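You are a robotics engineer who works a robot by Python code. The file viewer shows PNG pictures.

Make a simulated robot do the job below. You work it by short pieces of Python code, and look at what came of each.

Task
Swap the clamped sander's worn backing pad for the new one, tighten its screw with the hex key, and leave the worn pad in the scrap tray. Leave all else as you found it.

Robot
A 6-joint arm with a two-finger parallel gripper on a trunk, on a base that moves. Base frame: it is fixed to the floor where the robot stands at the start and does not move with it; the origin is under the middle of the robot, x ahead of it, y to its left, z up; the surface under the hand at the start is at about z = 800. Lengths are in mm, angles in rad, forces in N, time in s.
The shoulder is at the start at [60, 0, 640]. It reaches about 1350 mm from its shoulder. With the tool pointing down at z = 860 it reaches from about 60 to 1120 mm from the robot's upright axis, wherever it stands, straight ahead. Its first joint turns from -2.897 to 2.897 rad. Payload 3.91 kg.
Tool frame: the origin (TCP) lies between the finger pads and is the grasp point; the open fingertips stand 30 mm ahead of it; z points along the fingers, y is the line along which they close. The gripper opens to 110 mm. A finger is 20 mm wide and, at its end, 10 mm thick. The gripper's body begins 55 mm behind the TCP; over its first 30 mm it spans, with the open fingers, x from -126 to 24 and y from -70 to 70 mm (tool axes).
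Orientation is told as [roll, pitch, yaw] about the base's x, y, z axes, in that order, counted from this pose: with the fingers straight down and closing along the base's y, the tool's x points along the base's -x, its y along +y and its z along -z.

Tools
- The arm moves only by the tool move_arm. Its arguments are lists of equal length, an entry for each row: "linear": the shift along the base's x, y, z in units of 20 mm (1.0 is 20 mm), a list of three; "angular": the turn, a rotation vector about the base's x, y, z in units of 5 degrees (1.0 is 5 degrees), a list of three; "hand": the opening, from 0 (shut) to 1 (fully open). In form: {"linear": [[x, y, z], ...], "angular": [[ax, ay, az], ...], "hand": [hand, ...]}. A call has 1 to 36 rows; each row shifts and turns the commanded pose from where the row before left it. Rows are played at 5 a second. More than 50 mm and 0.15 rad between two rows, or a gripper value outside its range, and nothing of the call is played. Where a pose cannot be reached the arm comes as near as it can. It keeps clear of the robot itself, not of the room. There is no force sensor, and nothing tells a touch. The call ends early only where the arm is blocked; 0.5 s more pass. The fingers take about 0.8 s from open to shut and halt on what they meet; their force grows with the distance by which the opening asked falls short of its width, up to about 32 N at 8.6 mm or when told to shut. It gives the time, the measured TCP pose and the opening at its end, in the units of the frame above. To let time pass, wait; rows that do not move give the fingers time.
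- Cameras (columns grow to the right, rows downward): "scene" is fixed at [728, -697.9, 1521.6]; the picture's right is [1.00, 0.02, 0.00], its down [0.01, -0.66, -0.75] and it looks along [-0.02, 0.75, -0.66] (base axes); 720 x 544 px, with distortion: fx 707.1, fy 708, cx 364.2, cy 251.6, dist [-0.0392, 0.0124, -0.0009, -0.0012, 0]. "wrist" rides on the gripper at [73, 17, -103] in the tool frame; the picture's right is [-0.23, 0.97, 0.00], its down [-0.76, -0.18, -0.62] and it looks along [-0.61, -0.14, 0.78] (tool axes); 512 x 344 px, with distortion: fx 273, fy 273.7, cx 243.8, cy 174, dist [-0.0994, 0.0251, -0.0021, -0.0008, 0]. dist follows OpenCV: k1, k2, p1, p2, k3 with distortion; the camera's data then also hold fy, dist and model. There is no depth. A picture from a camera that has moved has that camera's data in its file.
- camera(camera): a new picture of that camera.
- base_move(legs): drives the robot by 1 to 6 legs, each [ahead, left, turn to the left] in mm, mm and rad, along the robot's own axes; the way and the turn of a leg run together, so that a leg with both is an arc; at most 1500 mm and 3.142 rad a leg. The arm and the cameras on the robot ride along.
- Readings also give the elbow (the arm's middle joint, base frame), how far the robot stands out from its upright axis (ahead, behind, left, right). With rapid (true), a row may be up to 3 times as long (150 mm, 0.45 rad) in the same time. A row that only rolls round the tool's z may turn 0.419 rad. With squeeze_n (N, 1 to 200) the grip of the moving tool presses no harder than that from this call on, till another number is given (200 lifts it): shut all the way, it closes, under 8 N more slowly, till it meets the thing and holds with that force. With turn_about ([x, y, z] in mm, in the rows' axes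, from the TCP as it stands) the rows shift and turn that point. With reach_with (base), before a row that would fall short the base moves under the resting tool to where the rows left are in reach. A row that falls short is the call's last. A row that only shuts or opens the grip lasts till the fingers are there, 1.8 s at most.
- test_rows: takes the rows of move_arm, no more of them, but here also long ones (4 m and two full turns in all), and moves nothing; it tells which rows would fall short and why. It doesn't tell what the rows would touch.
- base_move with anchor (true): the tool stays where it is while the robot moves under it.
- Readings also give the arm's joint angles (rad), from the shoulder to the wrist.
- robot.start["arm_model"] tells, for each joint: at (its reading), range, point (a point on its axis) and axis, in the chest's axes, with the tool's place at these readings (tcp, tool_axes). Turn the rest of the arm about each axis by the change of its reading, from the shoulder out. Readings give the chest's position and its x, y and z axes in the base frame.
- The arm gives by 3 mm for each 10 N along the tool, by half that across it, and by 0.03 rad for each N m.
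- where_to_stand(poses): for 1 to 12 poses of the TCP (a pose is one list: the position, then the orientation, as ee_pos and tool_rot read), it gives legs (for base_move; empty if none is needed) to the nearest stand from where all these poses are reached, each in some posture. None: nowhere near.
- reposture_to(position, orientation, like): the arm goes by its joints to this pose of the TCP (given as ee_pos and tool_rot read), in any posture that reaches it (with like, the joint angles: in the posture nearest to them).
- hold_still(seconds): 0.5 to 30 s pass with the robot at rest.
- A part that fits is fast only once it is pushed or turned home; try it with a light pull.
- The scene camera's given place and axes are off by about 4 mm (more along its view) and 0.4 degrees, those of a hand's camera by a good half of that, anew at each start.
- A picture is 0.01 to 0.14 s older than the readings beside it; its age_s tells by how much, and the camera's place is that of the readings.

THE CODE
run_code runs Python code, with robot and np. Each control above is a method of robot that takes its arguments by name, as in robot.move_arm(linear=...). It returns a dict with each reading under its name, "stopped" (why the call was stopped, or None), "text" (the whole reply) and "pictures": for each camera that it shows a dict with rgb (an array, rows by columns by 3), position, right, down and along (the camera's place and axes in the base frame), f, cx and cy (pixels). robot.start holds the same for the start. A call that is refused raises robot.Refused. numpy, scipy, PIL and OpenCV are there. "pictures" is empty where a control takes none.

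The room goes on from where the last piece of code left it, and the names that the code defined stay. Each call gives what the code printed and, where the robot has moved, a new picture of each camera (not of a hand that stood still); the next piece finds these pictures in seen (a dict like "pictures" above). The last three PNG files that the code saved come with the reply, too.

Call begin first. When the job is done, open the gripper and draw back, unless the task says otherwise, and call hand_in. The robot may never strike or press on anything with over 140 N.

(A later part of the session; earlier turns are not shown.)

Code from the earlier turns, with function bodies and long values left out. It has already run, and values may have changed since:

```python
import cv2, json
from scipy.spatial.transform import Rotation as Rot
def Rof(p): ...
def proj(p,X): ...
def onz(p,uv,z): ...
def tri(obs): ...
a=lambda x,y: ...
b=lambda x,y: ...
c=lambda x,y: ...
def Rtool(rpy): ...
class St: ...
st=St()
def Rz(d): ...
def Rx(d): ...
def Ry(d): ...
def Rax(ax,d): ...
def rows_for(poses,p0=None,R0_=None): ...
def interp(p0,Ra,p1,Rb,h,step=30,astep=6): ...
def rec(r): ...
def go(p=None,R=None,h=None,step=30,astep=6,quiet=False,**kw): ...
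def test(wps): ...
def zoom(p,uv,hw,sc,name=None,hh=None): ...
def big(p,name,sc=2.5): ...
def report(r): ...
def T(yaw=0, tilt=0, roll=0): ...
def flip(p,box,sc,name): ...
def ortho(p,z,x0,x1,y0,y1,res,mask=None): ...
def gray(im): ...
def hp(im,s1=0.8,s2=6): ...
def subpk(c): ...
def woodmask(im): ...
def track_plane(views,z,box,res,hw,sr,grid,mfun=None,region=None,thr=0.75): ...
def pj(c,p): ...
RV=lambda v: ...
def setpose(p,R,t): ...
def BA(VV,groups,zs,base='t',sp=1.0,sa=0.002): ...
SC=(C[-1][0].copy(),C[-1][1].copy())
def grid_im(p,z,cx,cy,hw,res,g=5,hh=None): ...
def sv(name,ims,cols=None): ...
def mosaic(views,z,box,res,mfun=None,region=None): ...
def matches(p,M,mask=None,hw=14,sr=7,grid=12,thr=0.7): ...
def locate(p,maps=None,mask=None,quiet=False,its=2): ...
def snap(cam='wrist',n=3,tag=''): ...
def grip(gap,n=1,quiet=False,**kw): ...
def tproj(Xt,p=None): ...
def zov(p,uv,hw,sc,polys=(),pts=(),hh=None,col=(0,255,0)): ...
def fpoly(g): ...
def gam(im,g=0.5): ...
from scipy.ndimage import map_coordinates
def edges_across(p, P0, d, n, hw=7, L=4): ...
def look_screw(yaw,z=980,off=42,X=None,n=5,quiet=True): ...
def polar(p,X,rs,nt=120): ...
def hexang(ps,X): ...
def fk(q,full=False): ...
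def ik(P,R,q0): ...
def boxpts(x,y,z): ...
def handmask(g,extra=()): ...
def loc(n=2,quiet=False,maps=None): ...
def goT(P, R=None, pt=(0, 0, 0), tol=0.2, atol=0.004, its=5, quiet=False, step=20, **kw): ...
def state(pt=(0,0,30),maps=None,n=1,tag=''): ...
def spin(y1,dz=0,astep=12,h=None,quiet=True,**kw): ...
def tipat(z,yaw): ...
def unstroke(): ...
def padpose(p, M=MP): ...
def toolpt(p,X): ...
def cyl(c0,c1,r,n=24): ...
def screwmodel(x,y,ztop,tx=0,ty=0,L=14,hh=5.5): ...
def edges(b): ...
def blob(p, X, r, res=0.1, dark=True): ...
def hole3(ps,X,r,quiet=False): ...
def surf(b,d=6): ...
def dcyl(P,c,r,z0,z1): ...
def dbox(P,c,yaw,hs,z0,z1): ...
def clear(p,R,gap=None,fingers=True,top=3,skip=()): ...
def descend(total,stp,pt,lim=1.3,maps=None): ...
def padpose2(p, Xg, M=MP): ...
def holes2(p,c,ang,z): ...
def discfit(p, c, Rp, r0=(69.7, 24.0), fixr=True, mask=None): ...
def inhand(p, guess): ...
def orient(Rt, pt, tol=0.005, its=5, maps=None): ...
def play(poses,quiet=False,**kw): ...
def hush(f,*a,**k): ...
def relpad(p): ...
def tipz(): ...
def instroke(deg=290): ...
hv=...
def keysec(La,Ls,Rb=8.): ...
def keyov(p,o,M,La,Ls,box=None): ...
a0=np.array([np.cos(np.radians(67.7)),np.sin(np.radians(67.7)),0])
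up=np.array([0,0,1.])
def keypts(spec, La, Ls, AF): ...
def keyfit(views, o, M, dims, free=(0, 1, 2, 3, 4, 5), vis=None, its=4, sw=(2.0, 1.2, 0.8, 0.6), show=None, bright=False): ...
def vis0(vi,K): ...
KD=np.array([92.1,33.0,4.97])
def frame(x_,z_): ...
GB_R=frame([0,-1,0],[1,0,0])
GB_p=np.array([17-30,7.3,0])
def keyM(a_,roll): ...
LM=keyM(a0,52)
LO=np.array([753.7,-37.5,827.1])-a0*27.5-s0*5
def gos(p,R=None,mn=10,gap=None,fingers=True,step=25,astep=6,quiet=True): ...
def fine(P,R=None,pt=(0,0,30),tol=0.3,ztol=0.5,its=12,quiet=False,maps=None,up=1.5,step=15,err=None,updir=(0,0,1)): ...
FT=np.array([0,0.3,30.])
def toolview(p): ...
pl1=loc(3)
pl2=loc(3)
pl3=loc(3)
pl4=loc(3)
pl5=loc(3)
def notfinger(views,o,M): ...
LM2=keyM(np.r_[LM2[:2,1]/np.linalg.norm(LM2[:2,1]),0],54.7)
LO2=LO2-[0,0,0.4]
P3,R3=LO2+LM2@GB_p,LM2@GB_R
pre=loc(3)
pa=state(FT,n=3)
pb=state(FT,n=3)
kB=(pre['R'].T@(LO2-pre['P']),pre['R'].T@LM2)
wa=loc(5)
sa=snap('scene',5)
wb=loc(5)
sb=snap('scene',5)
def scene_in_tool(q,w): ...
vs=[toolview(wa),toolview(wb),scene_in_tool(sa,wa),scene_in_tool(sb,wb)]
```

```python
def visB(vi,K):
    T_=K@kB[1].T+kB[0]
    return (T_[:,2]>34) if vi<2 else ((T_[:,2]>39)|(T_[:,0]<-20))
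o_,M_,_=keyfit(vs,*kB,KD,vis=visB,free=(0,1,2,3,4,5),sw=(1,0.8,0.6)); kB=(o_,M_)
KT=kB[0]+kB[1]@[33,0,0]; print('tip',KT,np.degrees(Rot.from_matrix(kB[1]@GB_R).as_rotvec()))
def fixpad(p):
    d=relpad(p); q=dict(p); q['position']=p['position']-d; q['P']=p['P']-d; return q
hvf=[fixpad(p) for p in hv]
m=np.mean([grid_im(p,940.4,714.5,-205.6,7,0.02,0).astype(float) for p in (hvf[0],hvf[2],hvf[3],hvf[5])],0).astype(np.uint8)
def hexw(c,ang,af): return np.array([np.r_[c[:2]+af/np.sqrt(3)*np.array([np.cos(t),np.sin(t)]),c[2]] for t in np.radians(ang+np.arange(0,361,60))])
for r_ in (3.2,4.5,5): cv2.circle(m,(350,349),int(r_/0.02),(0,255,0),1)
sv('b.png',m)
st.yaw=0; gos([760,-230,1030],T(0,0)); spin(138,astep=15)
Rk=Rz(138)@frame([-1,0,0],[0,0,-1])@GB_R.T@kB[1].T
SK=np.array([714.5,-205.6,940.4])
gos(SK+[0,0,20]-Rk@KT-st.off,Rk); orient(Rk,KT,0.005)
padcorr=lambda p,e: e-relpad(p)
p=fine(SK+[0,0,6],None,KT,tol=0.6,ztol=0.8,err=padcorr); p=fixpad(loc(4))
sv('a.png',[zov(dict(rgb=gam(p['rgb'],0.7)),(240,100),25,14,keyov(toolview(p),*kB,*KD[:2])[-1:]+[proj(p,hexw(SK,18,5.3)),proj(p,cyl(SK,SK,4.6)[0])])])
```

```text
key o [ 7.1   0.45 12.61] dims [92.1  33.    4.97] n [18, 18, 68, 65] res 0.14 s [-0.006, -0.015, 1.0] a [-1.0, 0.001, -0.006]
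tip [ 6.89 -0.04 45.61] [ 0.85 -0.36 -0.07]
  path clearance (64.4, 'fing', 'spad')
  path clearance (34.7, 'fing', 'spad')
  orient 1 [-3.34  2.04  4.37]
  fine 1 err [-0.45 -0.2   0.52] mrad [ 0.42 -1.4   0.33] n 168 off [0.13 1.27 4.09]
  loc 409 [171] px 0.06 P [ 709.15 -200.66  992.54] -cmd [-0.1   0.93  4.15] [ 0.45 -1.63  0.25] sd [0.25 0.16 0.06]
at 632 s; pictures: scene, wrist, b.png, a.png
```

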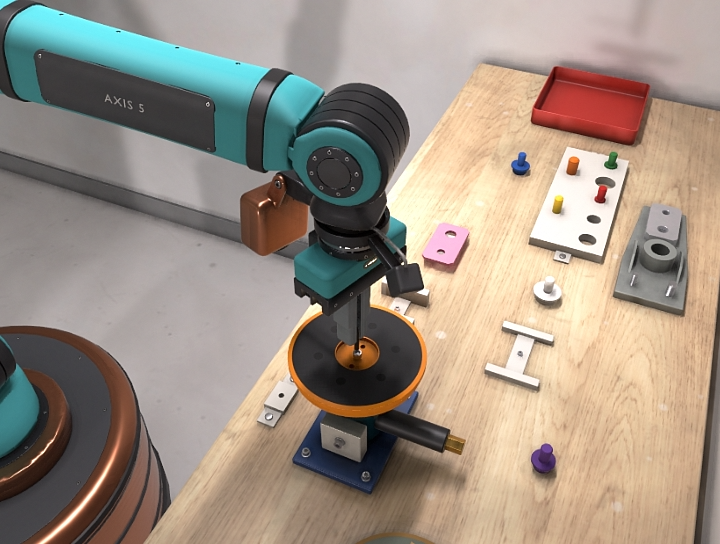

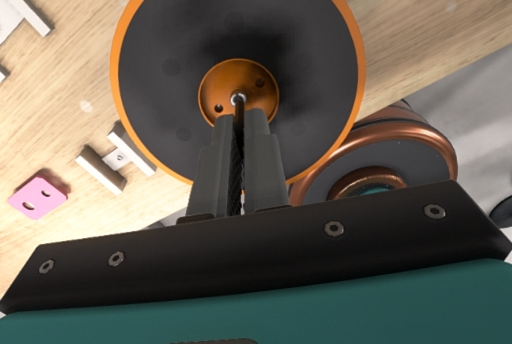

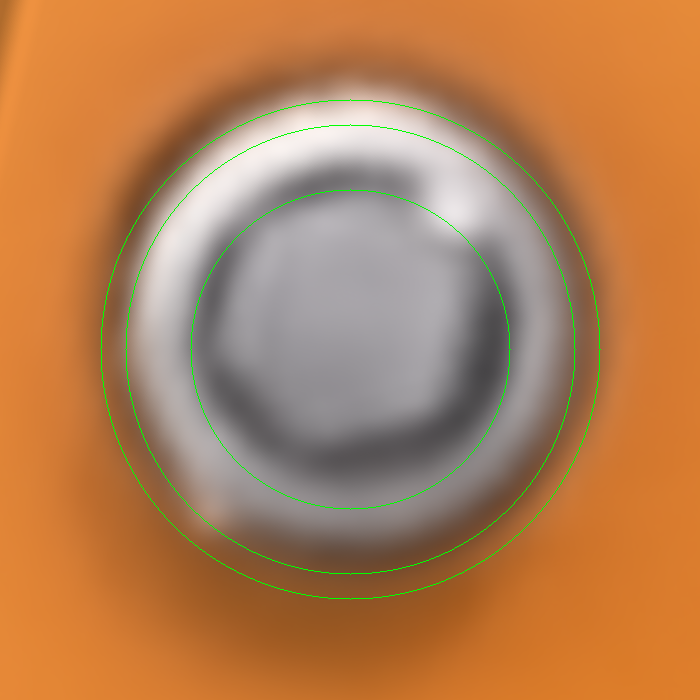

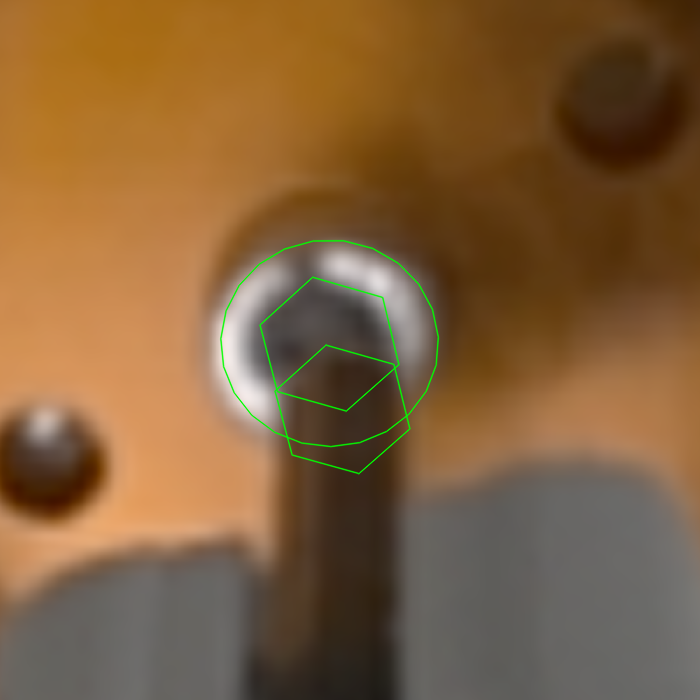

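```python
SK=np.array([714.55,-205.22,940.4]); KT=np.array([6.89,-0.1,45.6])
def kstate(tag='',n=1):
    p=fixpad(loc(n,True)); X=p['P']+p['R']@KT; dev=X-(st.p+st.R@KT)-st.off
    print(tag,'tip-socket',X-SK,'dev',dev,'mrad',Rot.from_matrix(p['R']@st.R.T).as_rotvec()*1e3,'gap',st.last['finger_gap']); st.K=p; return X-SK,dev
p=fine(SK+[0,0,0.9],None,KT,tol=0.2,ztol=0.6,err=padcorr,its=25,step=3)
ims=[]
for k in range(4):
    go(st.p-[0,0,1.3],quiet=True); e,dev=kstate(n=2); ims.append(zov(dict(rgb=gam(st.K['rgb'],0.7)),(240,105),20,9,[proj(st.K,cyl(SK,SK,4.6)[0])]))
    if dev[2]>1.3: break
sv('a.png',ims)
```

```text
fine 11 err [-0.16 -0.05  0.3 ] mrad [ 0.95 -2.6  -0.09] n 175 off [-0.2   1.88  4.21]
 tip-socket [-0.15  0.14  0.78] dev [0.01 0.19 0.89] mrad [ 0.87 -2.36 -0.08] gap 4.2
 tip-socket [-0.02  0.41 -0.7 ] dev [0.14 0.46 0.7 ] mrad [ 1.53 -2.57 -0.32] gap 4.2
 tip-socket [-0.02  0.41 -0.7 ] dev [0.14 0.46 2.  ] mrad [ 1.72 -2.29 -0.22] gap 4.2
at 644 s; pictures: scene, wrist, a.png
```

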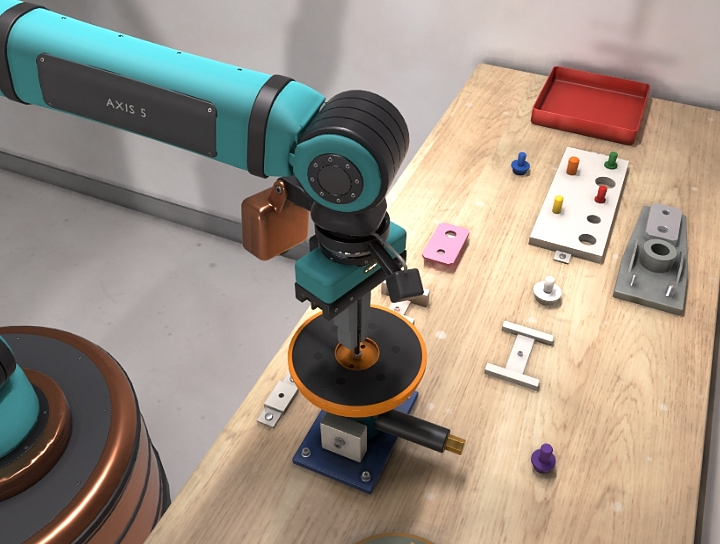

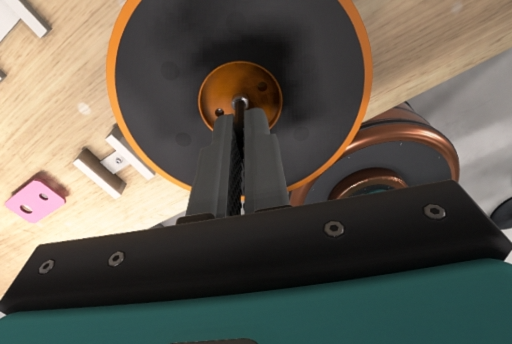

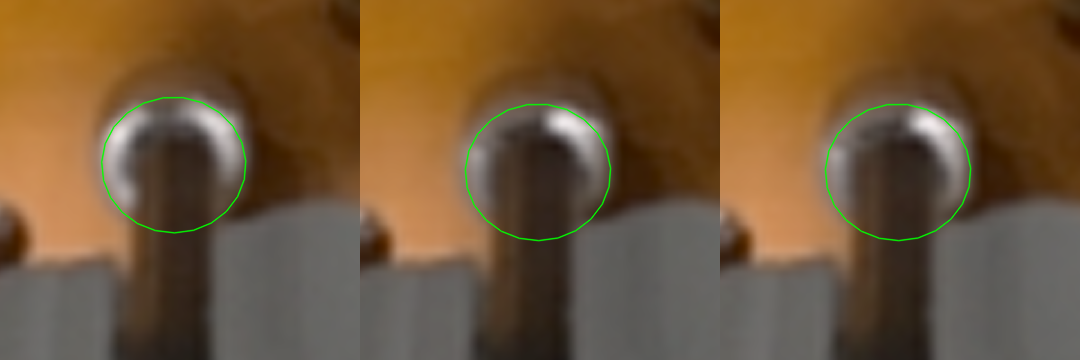

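```python
def twist(deg,dz=0,astep=4,pt=None):
    pt=KT if pt is None else pt; c=st.p+st.R@pt; Rr=st.R.copy(); n=int(np.ceil(abs(deg)/astep)); st.yaw+=deg
    return play([(c+[0,0,dz*i/n]-Rz(deg*i/n)@Rr@pt,Rz(deg*i/n)@Rr,st.h) for i in range(1,n+1)],True)
go(st.p+[0,-1.1,0],quiet=True); e,dev=kstate('nudge')
for d in (4,-8,4):
    if e[2]<-1.6: break
    twist(d); e,dev=kstate('twist %d'%d)
sv('a.png',[zov(dict(rgb=gam(st.K['rgb'],0.7)),(240,105),20,12,[proj(st.K,cyl(SK,SK,4.6)[0])])])
```

```text
nudge tip-socket [ 0.23  0.2  -0.99] dev [0.39 1.35 1.72] mrad [ 2.98 -3.77  0.36] gap 4.2
twist 4 tip-socket [ 0.27  0.23 -1.31] dev [0.43 1.38 1.39] mrad [ 9.32 -0.63  0.43] gap 4.2
twist -8 tip-socket [ 0.21  0.07 -2.5 ] dev [0.37 1.22 0.2 ] mrad [ 5.95 -5.53  4.59] gap 4.2
at 646 s; pictures: scene, wrist, a.png
```

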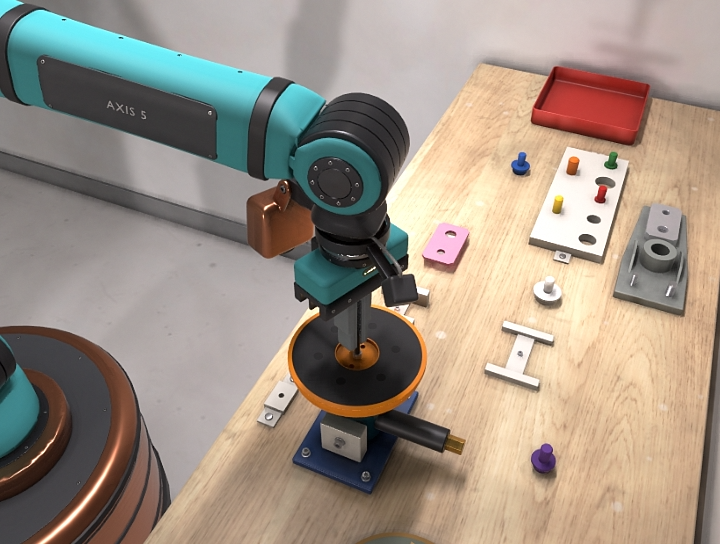

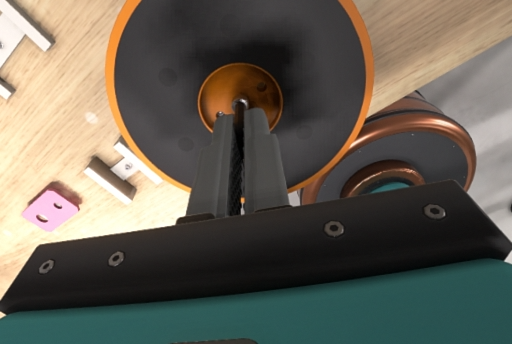

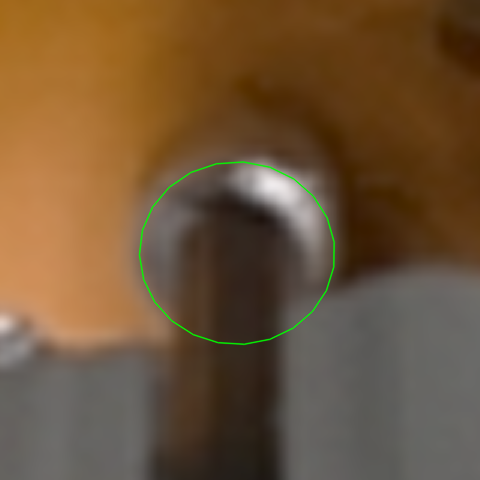

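```python
go(st.p+[0.3,1.1,-1.3],quiet=True); e,dev=kstate('press')
for k in range(3):
    if dev[2]>1.8: break
    go(st.p+[0,0,-1.3],quiet=True); e,dev=kstate('press')
twist(3); kstate('tw'); twist(-3); e,dev=kstate('tw',3)
q=snap('scene',4); sv('a.png',[gam(zoom(st.K,(240,105),25,12),0.7),zoom(q,proj(q,SK),25,12)])
```

```text
press tip-socket [ 0.11  0.16 -3.41] dev [-0.03  0.21  0.59] mrad [ 4.98 -2.4   0.62] gap 4.2
press tip-socket [ 0.12  0.14 -3.4 ] dev [-0.03  0.2   1.91] mrad [ 2.17 -3.5   0.66] gap 4.2
tw tip-socket [ 0.17  0.24 -3.45] dev [0.03 0.29 1.85] mrad [-0.31 -3.72 -3.96] gap 4.2
tw tip-socket [ 0.17  0.26 -3.48] dev [0.03 0.31 1.82] mrad [-3.01 -5.66  3.79] gap 4.2
at 648 s; pictures: scene, wrist, a.png
```

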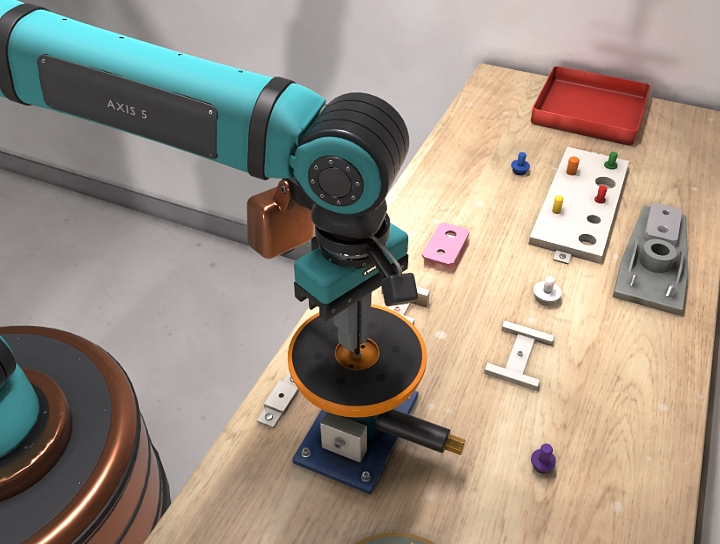

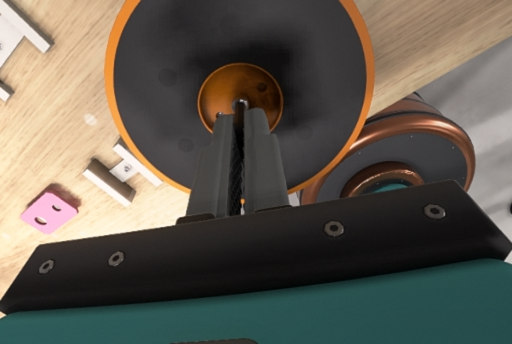

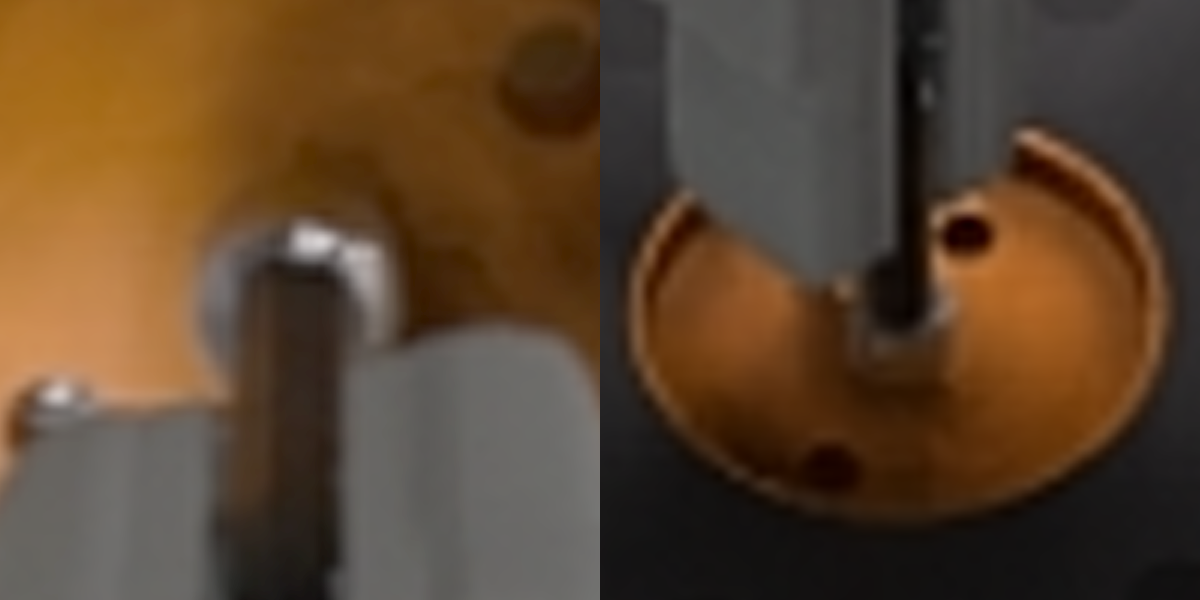

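```python
TL=[]
def tstep(d,n=1):
    twist(d,dz=d/360); p=fixpad(loc(n,True)); st.K=p; X=p['P']+p['R']@KT; dev=X-(st.p+st.R@KT)-st.off
    a_=Rot.from_matrix(p['R']@st.R.T).as_rotvec()*1e3; ar=Rot.from_matrix(st.mR@st.R.T).as_rotvec()[2]*1e3
    TL.append((st.yaw,a_[2],X[2]-SK[2],st.last['finger_gap']))
    print('yaw %.0f'%st.yaw,'tip',X-SK,'dev',dev,'mrad',a_,'read %.0f'%ar,'gap',st.last['finger_gap']); return a_[2],st.last['finger_gap']
for d in [-20]*5+[-10]*14:
    a_,g_=tstep(d)
    if a_>11 or g_>5.2: break
q=snap('scene',3); sv('a.png',[gam(zoom(st.K,(240,120),40,7.5),0.7),zoom(q,proj(q,SK),100,3)])
```

```text
yaw 114 tip [ 0.28  0.15 -3.58] dev [0.14 0.2  1.78] mrad [-3.23 -3.31  3.46] read 0 gap 4.2
yaw 94 tip [ 0.2   0.09 -3.61] dev [0.06 0.15 1.81] mrad [-1.63  2.6   2.42] read 0 gap 4.2
yaw 74 tip [ 0.28 -0.   -3.61] dev [0.14 0.05 1.86] mrad [-1.34 -0.98  3.57] read 1 gap 4.2
yaw 54 tip [ 0.23 -0.05 -3.73] dev [0.09 0.01 1.8 ] mrad [-0.72 -1.61  1.63] read 1 gap 4.2
yaw 34 tip [ 0.19 -0.07 -3.75] dev [ 0.05 -0.02  1.84] mrad [-3.44 -0.71 -1.3 ] read -2 gap 4.2
yaw 24 tip [ 0.17 -0.08 -3.76] dev [ 0.03 -0.03  1.85] mrad [-0.04 -3.87 -0.69] read -0 gap 4.2
yaw 14 tip [ 0.14 -0.12 -3.81] dev [-0.   -0.07  1.82] mrad [-3.89  1.54  3.79] read 2 gap 4.2
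yaw 4 tip [ 0.08 -0.1  -3.79] dev [-0.06 -0.05  1.87] mrad [3.14 3.39 7.65] read 6 gap 4.2
yaw -6 tip [ 0.03 -0.13 -3.82] dev [-0.11 -0.07  1.87] mrad [ 4.27  2.37 -2.33] read -7 gap 4.2
yaw -16 tip [-0.01 -0.17 -3.89] dev [-0.15 -0.12  1.83] mrad [-0.13  8.77  3.37] read 1 gap 4.2
yaw -26 tip [-0.07 -0.17 -3.88] dev [-0.21 -0.12  1.87] mrad [4.86 1.75 3.67] read 2 gap 4.2
yaw -36 tip [-0.08 -0.11 -3.9 ] dev [-0.22 -0.05  1.87] mrad [5.54 5.26 5.03] read 4 gap 4.2
yaw -46 tip [-0.11 -0.06 -3.89] dev [-0.25 -0.01  1.91] mrad [-1.16  5.06  1.56] read 2 gap 4.2
yaw -56 tip [-0.17 -0.08 -3.96] dev [-0.31 -0.03  1.87] mrad [3.5  1.62 5.44] read 3 gap 4.2
yaw -66 tip [-0.24 -0.04 -3.98] dev [-0.38  0.01  1.88] mrad [-1.25 -0.77  1.82] read 3 gap 4.2
yaw -76 tip [-0.23  0.03 -3.95] dev [-0.37  0.09  1.93] mrad [6.68 0.5  6.51] read 4 gap 4.2
yaw -86 tip [-0.22  0.12 -3.97] dev [-0.36  0.17  1.94] mrad [6.63 2.86 0.18] read 1 gap 4.2
yaw -96 tip [-0.17  0.19 -3.96] dev [-0.31  0.25  1.98] mrad [4.66 0.23 2.47] read 2 gap 4.2
yaw -106 tip [-0.05  0.24 -3.94] dev [-0.19  0.29  2.03] mrad [8.07 2.3  2.96] read 3 gap 4.2
at 670 s; pictures: scene, wrist, a.png
```

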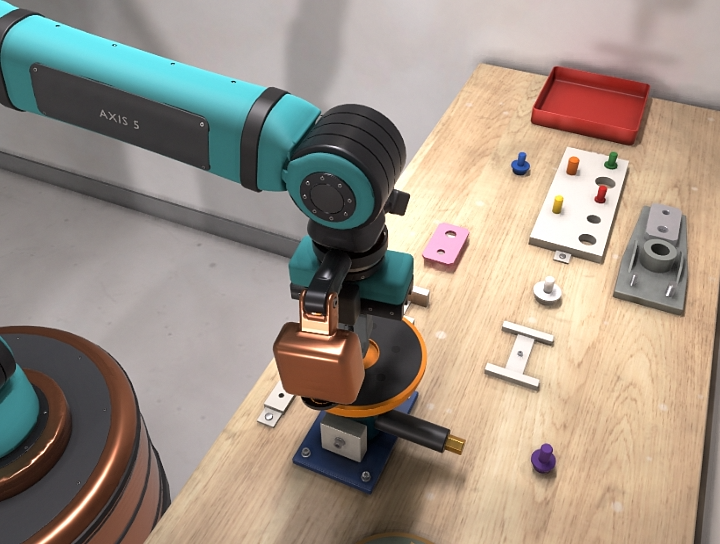

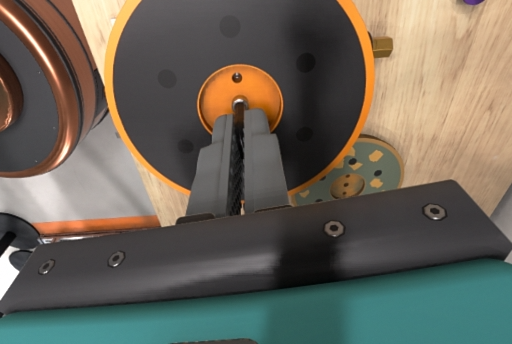

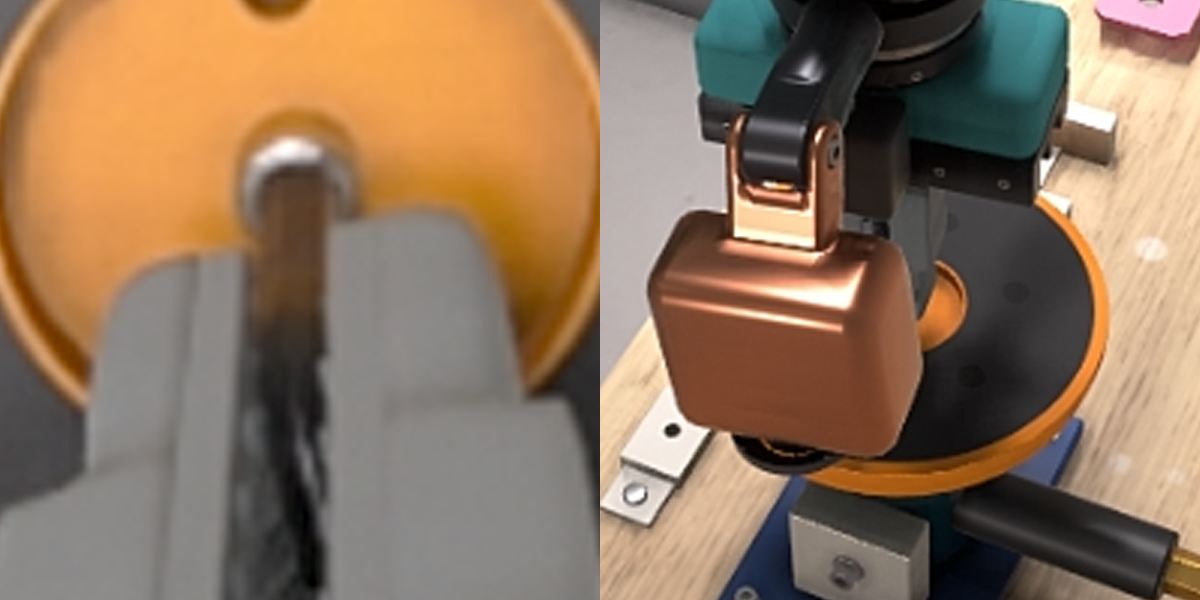

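```python
ims=[gam(zoom(st.K,(240,125),30,5,hh=50),0.6)]
for d in [-6]*7:
    a_,g_=tstep(d,2); ims.append(gam(zoom(st.K,(240,125),30,5,hh=50),0.6))
    if a_>13 or g_>5.2: break
sv('a.png',ims,4)
```

```text
yaw -112 tip [-0.03  0.22 -3.99] dev [-0.17  0.27  2.  ] mrad [ 4.45 -2.13  5.46] read 6 gap 4.2
yaw -118 tip [ 0.01  0.23 -3.97] dev [-0.13  0.28  2.04] mrad [6.28 1.43 8.75] read 8 gap 4.2
yaw -124 tip [ 0.05  0.22 -4.01] dev [-0.09  0.27  2.01] mrad [11.85  3.14  3.06] read 3 gap 4.2
yaw -130 tip [ 0.08  0.21 -3.98] dev [-0.06  0.26  2.06] mrad [ 7.18  3.95 10.69] read 12 gap 4.2
yaw -136 tip [ 0.11  0.18 -3.99] dev [-0.03  0.23  2.06] mrad [4.3  1.66 7.84] read 7 gap 4.3
yaw -142 tip [ 0.16  0.19 -3.98] dev [0.02 0.24 2.09] mrad [ 7.11 -3.99  5.45] read 5 gap 4.3
yaw -148 tip [ 0.13  0.16 -4.  ] dev [-0.01  0.21  2.08] mrad [ 7.83 -0.49 13.64] read 12 gap 4.3
at 676 s; pictures: scene, wrist, a.png
```

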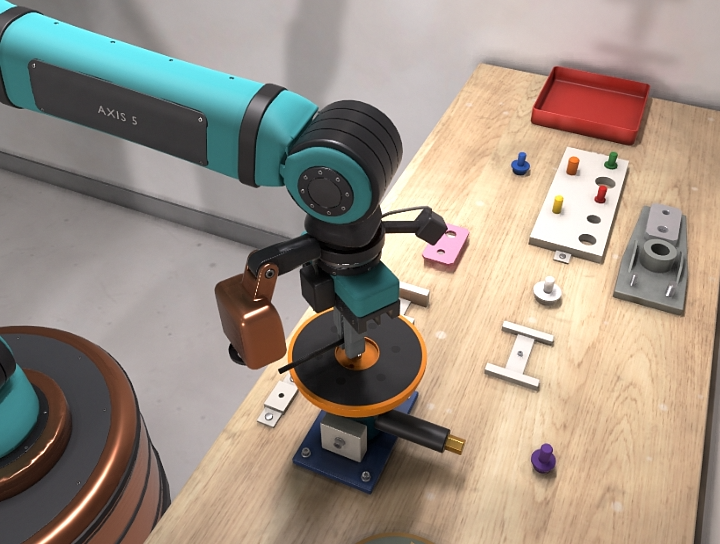

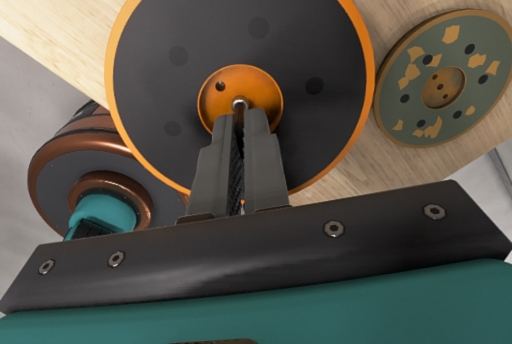

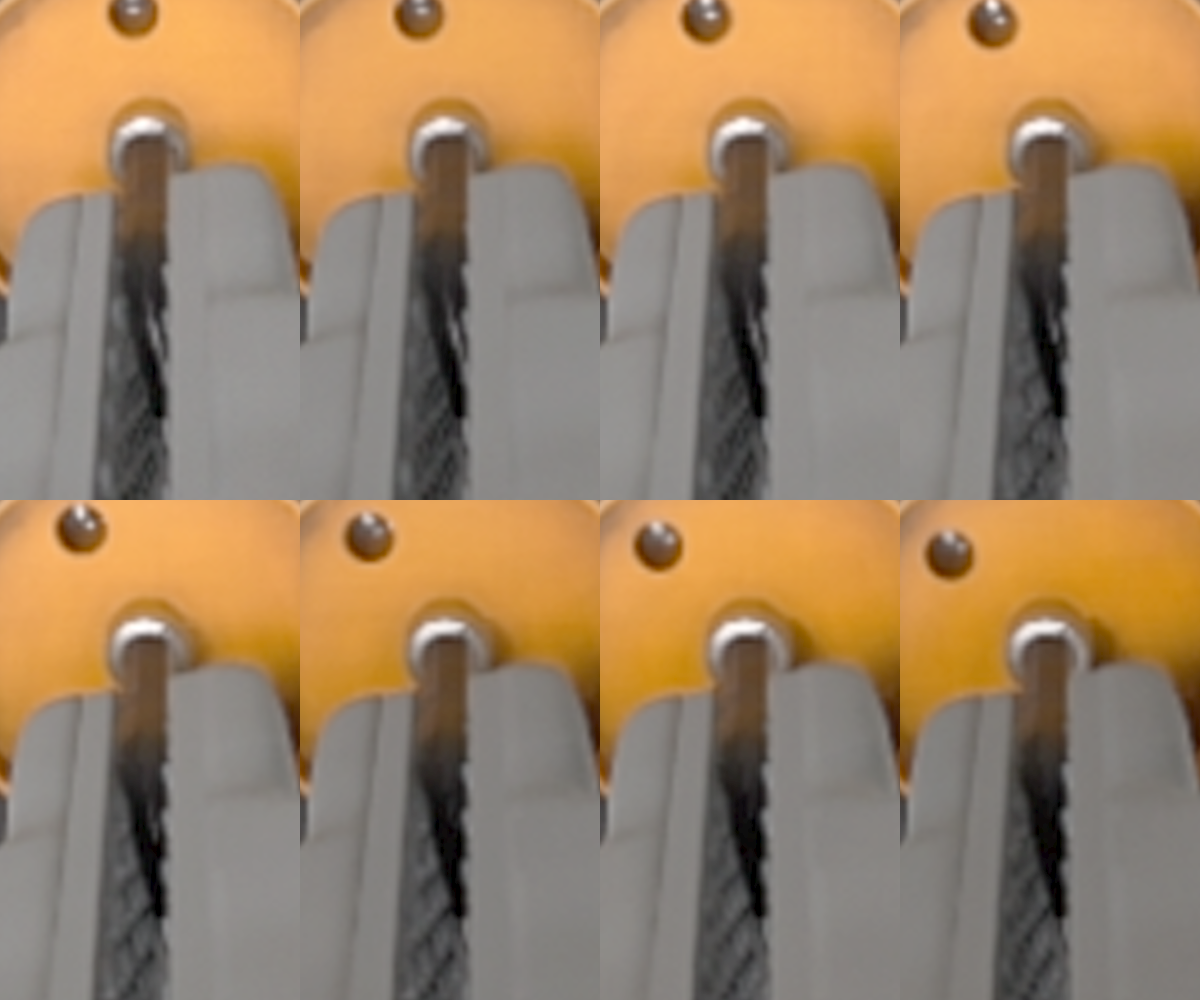

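```python
def keyyaw(show=False):
    q=snap('scene',3); p=st.K; o=p['P']+p['R']@kB[0]; M=p['R']@kB[1]; best=None
    # direction of the long leg: darkest line from the bend, in the leg's level
    g=gray(q['rgb']); aa=np.arange(74,90,0.5); ds=np.arange(-25,25,0.1); sc=[]
    for d in ds:
        v=Rz(d)@M[:,1]; w=np.cross(up,v); f_=lambda off:map_coordinates(g,proj(q,o+aa[:,None]*v+off*w)[:,::-1].T,order=1).mean()
        sc.append(f_(0)+f_(1.2)+f_(-1.2)-1.5*min(f_(5),f_(-5)))
    return ds[int(np.argmin(cv2.GaussianBlur(np.array(sc)[:,None],(0,0),4)))],q
print('twist in hand',keyyaw()[0])
for d in [-6]*6:
    a_,g_=tstep(d,2); k_,q=keyyaw(); print('    twist in hand %.1f'%k_)
    if a_>24 or g_>5.6: break
sv('a.png',[gam(zoom(st.K,(240,120),40,7.5),0.7),zoom(q,proj(q,SK),100,3)])
```

```text
twist in hand 1.100000000000371
yaw -154 tip [ 0.13  0.13 -4.  ] dev [-0.01  0.19  2.11] mrad [ 6.79  4.51 11.9 ] read 11 gap 4.3
    twist in hand 1.3
yaw -160 tip [ 0.15  0.13 -3.98] dev [0.01 0.18 2.14] mrad [2.95 5.1  8.29] read 8 gap 4.3
    twist in hand 1.5
yaw -166 tip [ 0.12  0.15 -4.03] dev [-0.02  0.21  2.11] mrad [4.95 0.91 8.13] read 8 gap 4.3
    twist in hand 1.6
yaw -172 tip [ 0.1   0.15 -4.02] dev [-0.04  0.21  2.13] mrad [ 4.94  0.95 13.23] read 13 gap 4.3
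    twist in hand 1.8
yaw -178 tip [ 0.09  0.17 -4.  ] dev [-0.05  0.22  2.17] mrad [ 7.05  0.18 11.21] read 12 gap 4.3
    twist in hand 1.9
yaw -184 tip [ 0.1   0.17 -4.01] dev [-0.04  0.22  2.17] mrad [ 7.26  0.24 12.28] read 11 gap 4.4
    twist in hand 2.2
at 682 s; pictures: scene, wrist, a.png
```

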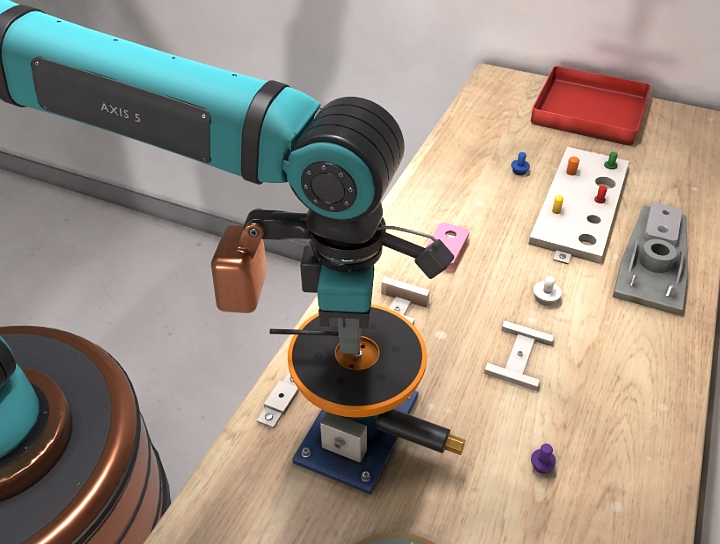

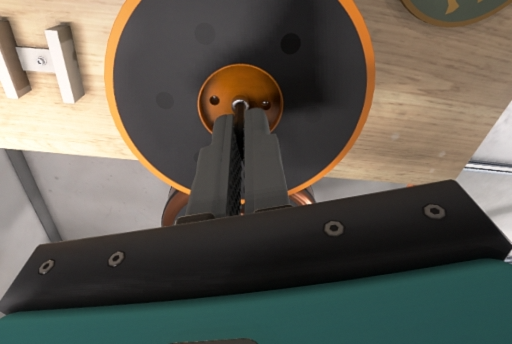

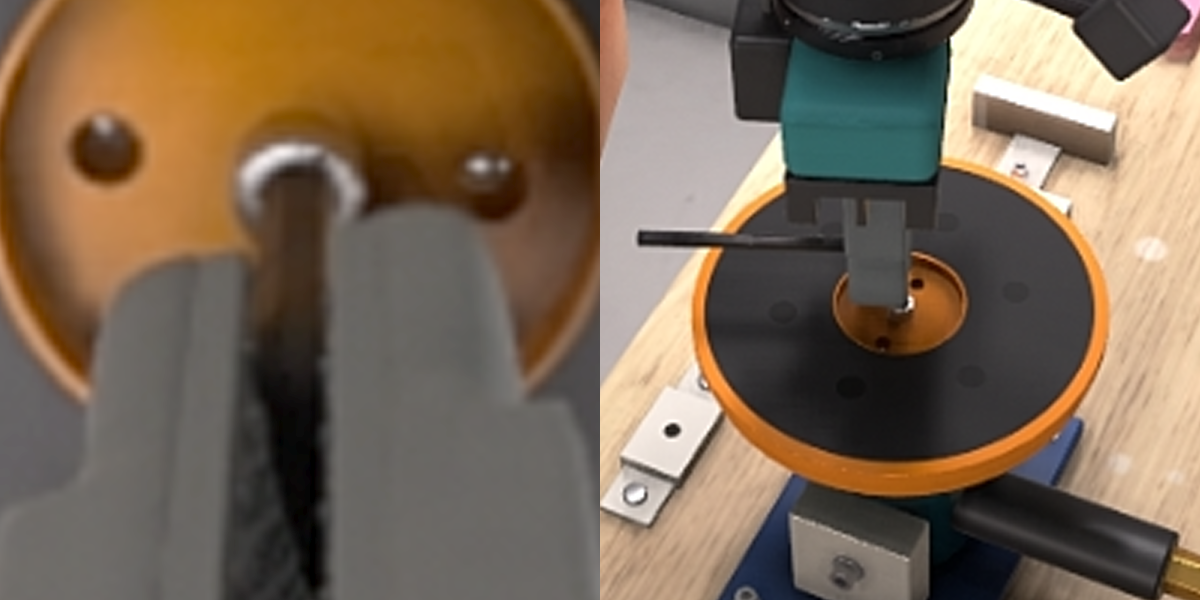

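```python
twist(4); st.K=fixpad(loc(2,True)); print('twist',keyyaw()[0]); twist(1.5); st.K=fixpad(loc(2,True)); print('twist',keyyaw()[0])
for dz in (2.5,2,3): go(st.p+[0,0,dz],quiet=True,step=1.5); kstate('up')
print('twist',keyyaw()[0])
go(st.p+[0,0,8],quiet=True); twist(-60-st.yaw,astep=15)
def look_key(yaw,off=50):
    R=T(yaw,0); go(np.r_[SK[:2],996]+R@np.array([-off,-10,0])-st.off,R,quiet=True); st.yaw=yaw; return fixpad(loc(4,True))
hv2=[look_key(-60),look_key(-60,44),look_key(0),look_key(0,44)]
sv('a.png',[grid_im(p,940,714.55,-205.25,7,0.028,2) for p in hv2],2)
```

```text
twist 0.6000000000003638
twist 0.30000000000035953
up tip-socket [ 0.05  0.42 -3.  ] dev [-0.09  0.47  0.69] mrad [2.67 2.05 2.13] gap 4.1
up tip-socket [ 0.    0.77 -0.72] dev [-0.14  0.82  0.96] mrad [4.24 0.36 2.18] gap 4.1
up tip-socket [0.95 0.07 3.07] dev [0.81 0.12 1.76] mrad [3.97 0.33 1.61] gap 4.1
twist 0.30000000000035953
at 692 s; pictures: scene, wrist, a.png
```

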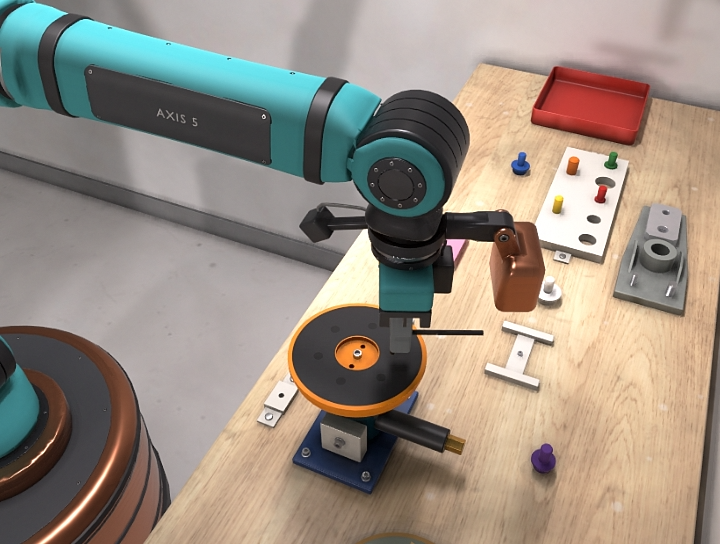

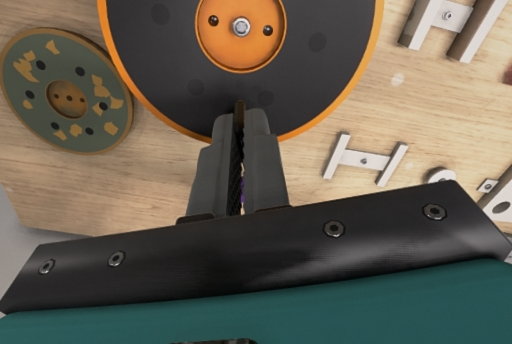

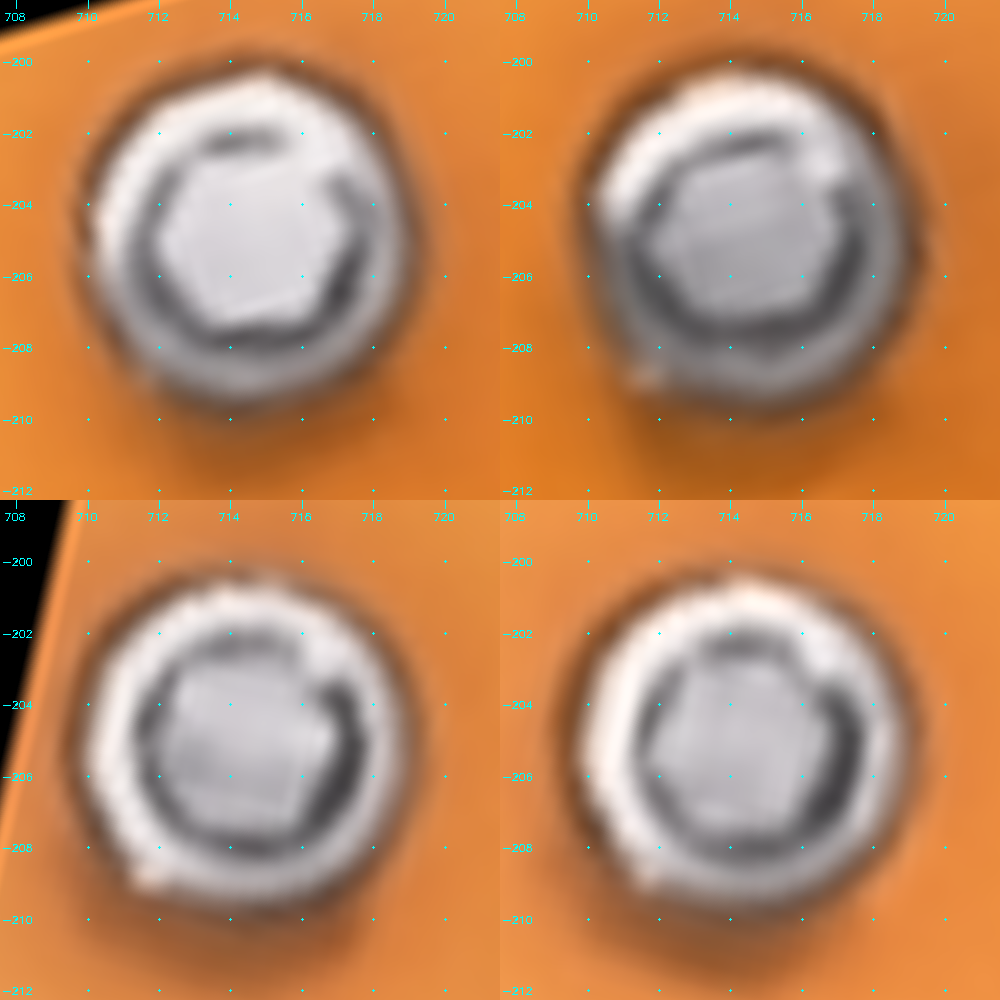

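```python
SK=np.array([714.5,-205.1,939.9])
def insert(yaw):
    twist(yaw-st.yaw,astep=15); Rk=Rz(yaw)@frame([-1,0,0],[0,0,-1])@GB_R.T@kB[1].T
    go(SK+[0,0,10]-Rk@KT-st.off,Rk,quiet=True); orient(Rk,KT,0.006)
    fine(SK+[0,0,4],None,KT,tol=0.7,ztol=0.8,err=padcorr,step=3)
    fine(SK+[0,0,0.8],None,KT,tol=0.22,ztol=0.6,err=padcorr,its=25,step=3)
    for k in range(6):
        go(st.p-[0,0,1.3],quiet=True); e,dev=kstate('down')
        if dev[2]>1.5: break
    for d in (3,-6,6,-3):
        if e[2]<-3.1: break
        twist(d); e,dev=kstate('twist')
        if dev[2]<1: go(st.p-[0,0,1.3],quiet=True); e,dev=kstate('down')
    return e,dev
e,dev=insert(63.5)
q=snap('scene',3); sv('a.png',[gam(zoom(st.K,(240,105),25,12),0.7),zoom(q,proj(q,SK),100,3)])
```

```text
orient 0 [-3.93 -2.62  2.05]
  fine 0 err [-0.44 -0.22 -0.67] mrad [-3.97 -2.61  1.82] n 365 off [1.33 0.69 4.42]
  fine 24 err [ 0.12 -0.14  0.97] mrad [-3.59 -2.47  1.92] n 364 off [0.79 1.18 6.13]
down tip-socket [ 0.11  0.32 -0.2 ] dev [-0.    0.46 -0.67] mrad [-4.2  -2.98  1.87] gap 4.1
down tip-socket [ 0.15  0.2  -0.87] dev [ 0.03  0.34 -0.05] mrad [-5.07 -3.25  1.91] gap 4.1
down tip-socket [ 0.1   0.12 -0.93] dev [-0.02  0.27  1.2 ] mrad [-5.81 -6.14  2.82] gap 4.1
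down tip-socket [ 0.25 -0.14 -3.66] dev [ 0.13  0.   -0.23] mrad [-3.68 -5.4   2.95] gap 4.1
down tip-socket [ 0.2  -0.09 -3.68] dev [0.08 0.05 1.04] mrad [-5.52 -8.31  2.84] gap 4.1
down tip-socket [ 0.16 -0.09 -3.68] dev [0.04 0.05 2.35] mrad [-5.93 -9.    3.12] gap 4.1
at 721 s; pictures: scene, wrist, a.png
```

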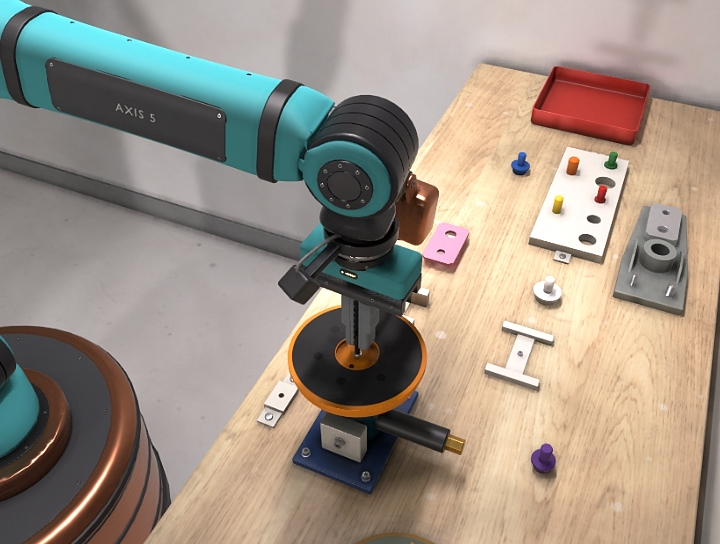

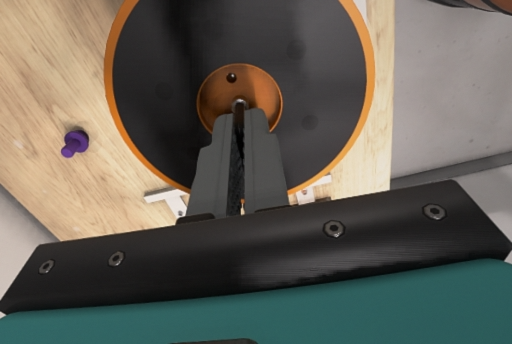

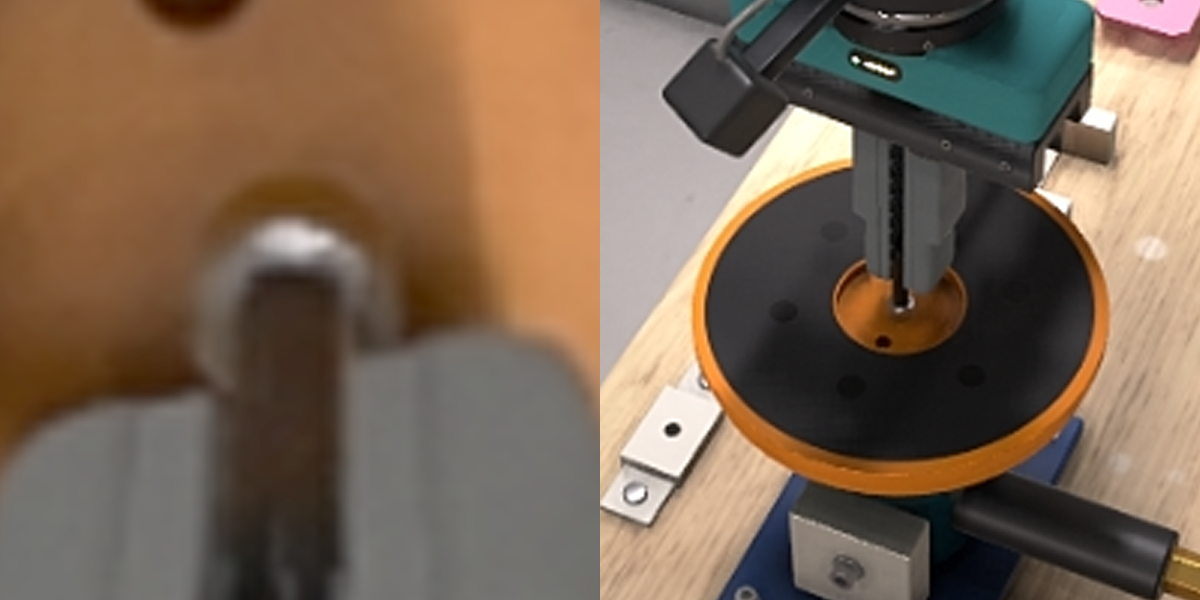

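```python
for d in [-6]*18:
    a_,g_=tstep(d,1)
    if -45<st.yaw<35: k_,q=keyyaw(); print('    twist in hand %.1f'%k_)
    if a_>26 or g_>5.4: break
q=snap('scene',3); sv('a.png',[gam(zoom(st.K,(240,120),40,7.5),0.7),zoom(q,proj(q,SK),100,3)])
```

```text
yaw 58 tip [ 0.23 -0.06 -3.69] dev [0.11 0.09 2.35] mrad [-5.29 -6.92  7.51] read 7 gap 4.1
yaw 52 tip [ 0.19 -0.03 -3.7 ] dev [0.07 0.11 2.36] mrad [-8.12 -6.13 18.02] read 16 gap 4.5
yaw 46 tip [ 0.21 -0.02 -3.7 ] dev [0.1  0.12 2.38] mrad [-5.56 -7.41 13.86] read 14 gap 4.5
yaw 40 tip [ 0.18  0.   -3.68] dev [0.06 0.15 2.41] mrad [-5.91 -3.85 16.15] read 16 gap 4.6
yaw 34 tip [ 0.2  -0.02 -3.7 ] dev [0.08 0.12 2.41] mrad [-7.51 -3.13 23.26] read 23 gap 4.6
    twist in hand 2.1
yaw 28 tip [ 0.23 -0.04 -3.7 ] dev [0.12 0.11 2.43] mrad [-8.06 -4.6  19.85] read 17 gap 4.6
    twist in hand 2.1
yaw 22 tip [ 0.2  -0.01 -3.72] dev [0.08 0.14 2.43] mrad [-9.1 -3.2 21.5] read 21 gap 4.8
    twist in hand 2.6
yaw 16 tip [ 0.18  0.04 -3.73] dev [0.06 0.18 2.43] mrad [-6.96 -3.95 19.  ] read 18 gap 4.9
    twist in hand 3.1
yaw 10 tip [ 0.16  0.07 -3.72] dev [0.04 0.22 2.46] mrad [-9.09 -1.99 21.45] read 20 gap 5.0
    twist in hand 3.0
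yaw 4 tip [ 0.14  0.15 -3.73] dev [0.02 0.3  2.46] mrad [-6.27 -1.05 28.63] read 27 gap 5.1
    twist in hand 3.2
at 730 s; pictures: scene, wrist, a.png
```

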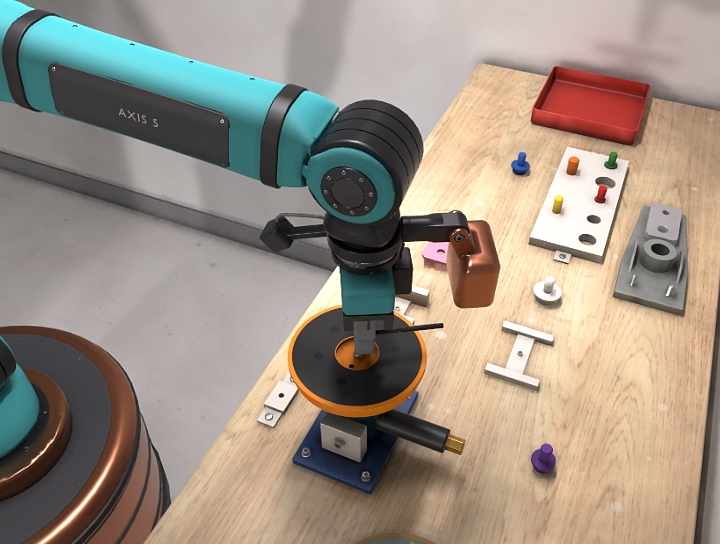

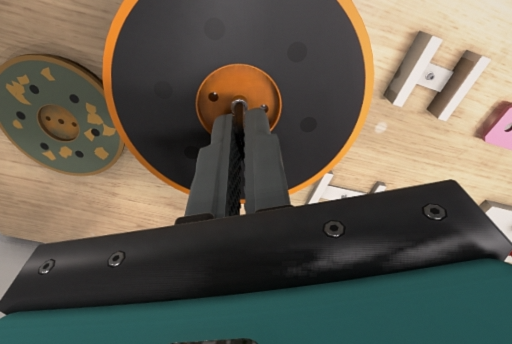

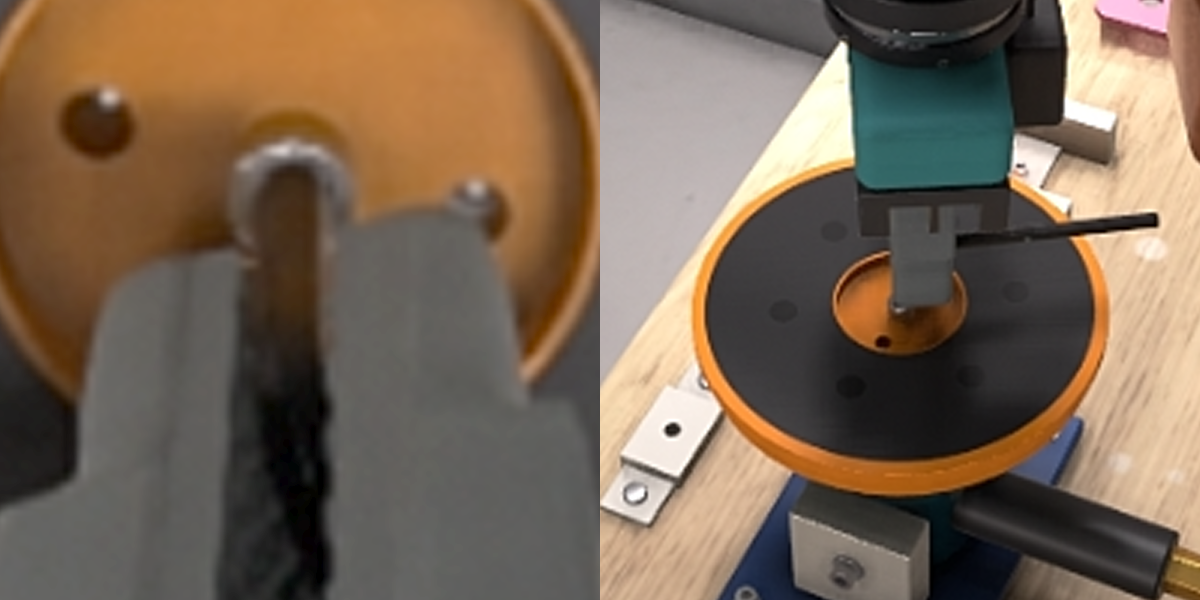

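```python
for d in [-5]*9:
    a_,g_=tstep(d,1); k_,q=keyyaw(); print('    twist in hand %.1f  key angle %.1f'%(k_,st.yaw+k_+a_*0.0573))
    if a_>45 or g_>7: break
sv('a.png',[gam(zoom(st.K,(240,120),40,7.5),0.7),zoom(q,proj(q,SK),100,3)])
```

```text
yaw -2 tip [ 0.2   0.29 -3.79] dev [0.08 0.43 2.42] mrad [-7.77 -1.9  19.95] read 19 gap 5.4
    twist in hand 4.0  key angle 3.6
yaw -6 tip [ 0.19  0.42 -3.84] dev [0.08 0.56 2.38] mrad [-8.15 -3.66 25.19] read 24 gap 5.5
    twist in hand 4.7  key angle -0.4
yaw -12 tip [ 0.17  0.8  -3.89] dev [0.05 0.95 2.34] mrad [-6.11 -2.66 28.42] read 27 gap 6.3
    twist in hand 6.9  key angle -3.0
yaw -16 tip [ 0.01  1.46 -3.9 ] dev [-0.1   1.6   2.35] mrad [-4.34 -1.12 28.19] read 27 gap 7.7
    twist in hand 10.5  key angle -4.4
at 733 s; pictures: scene, wrist, a.png
```

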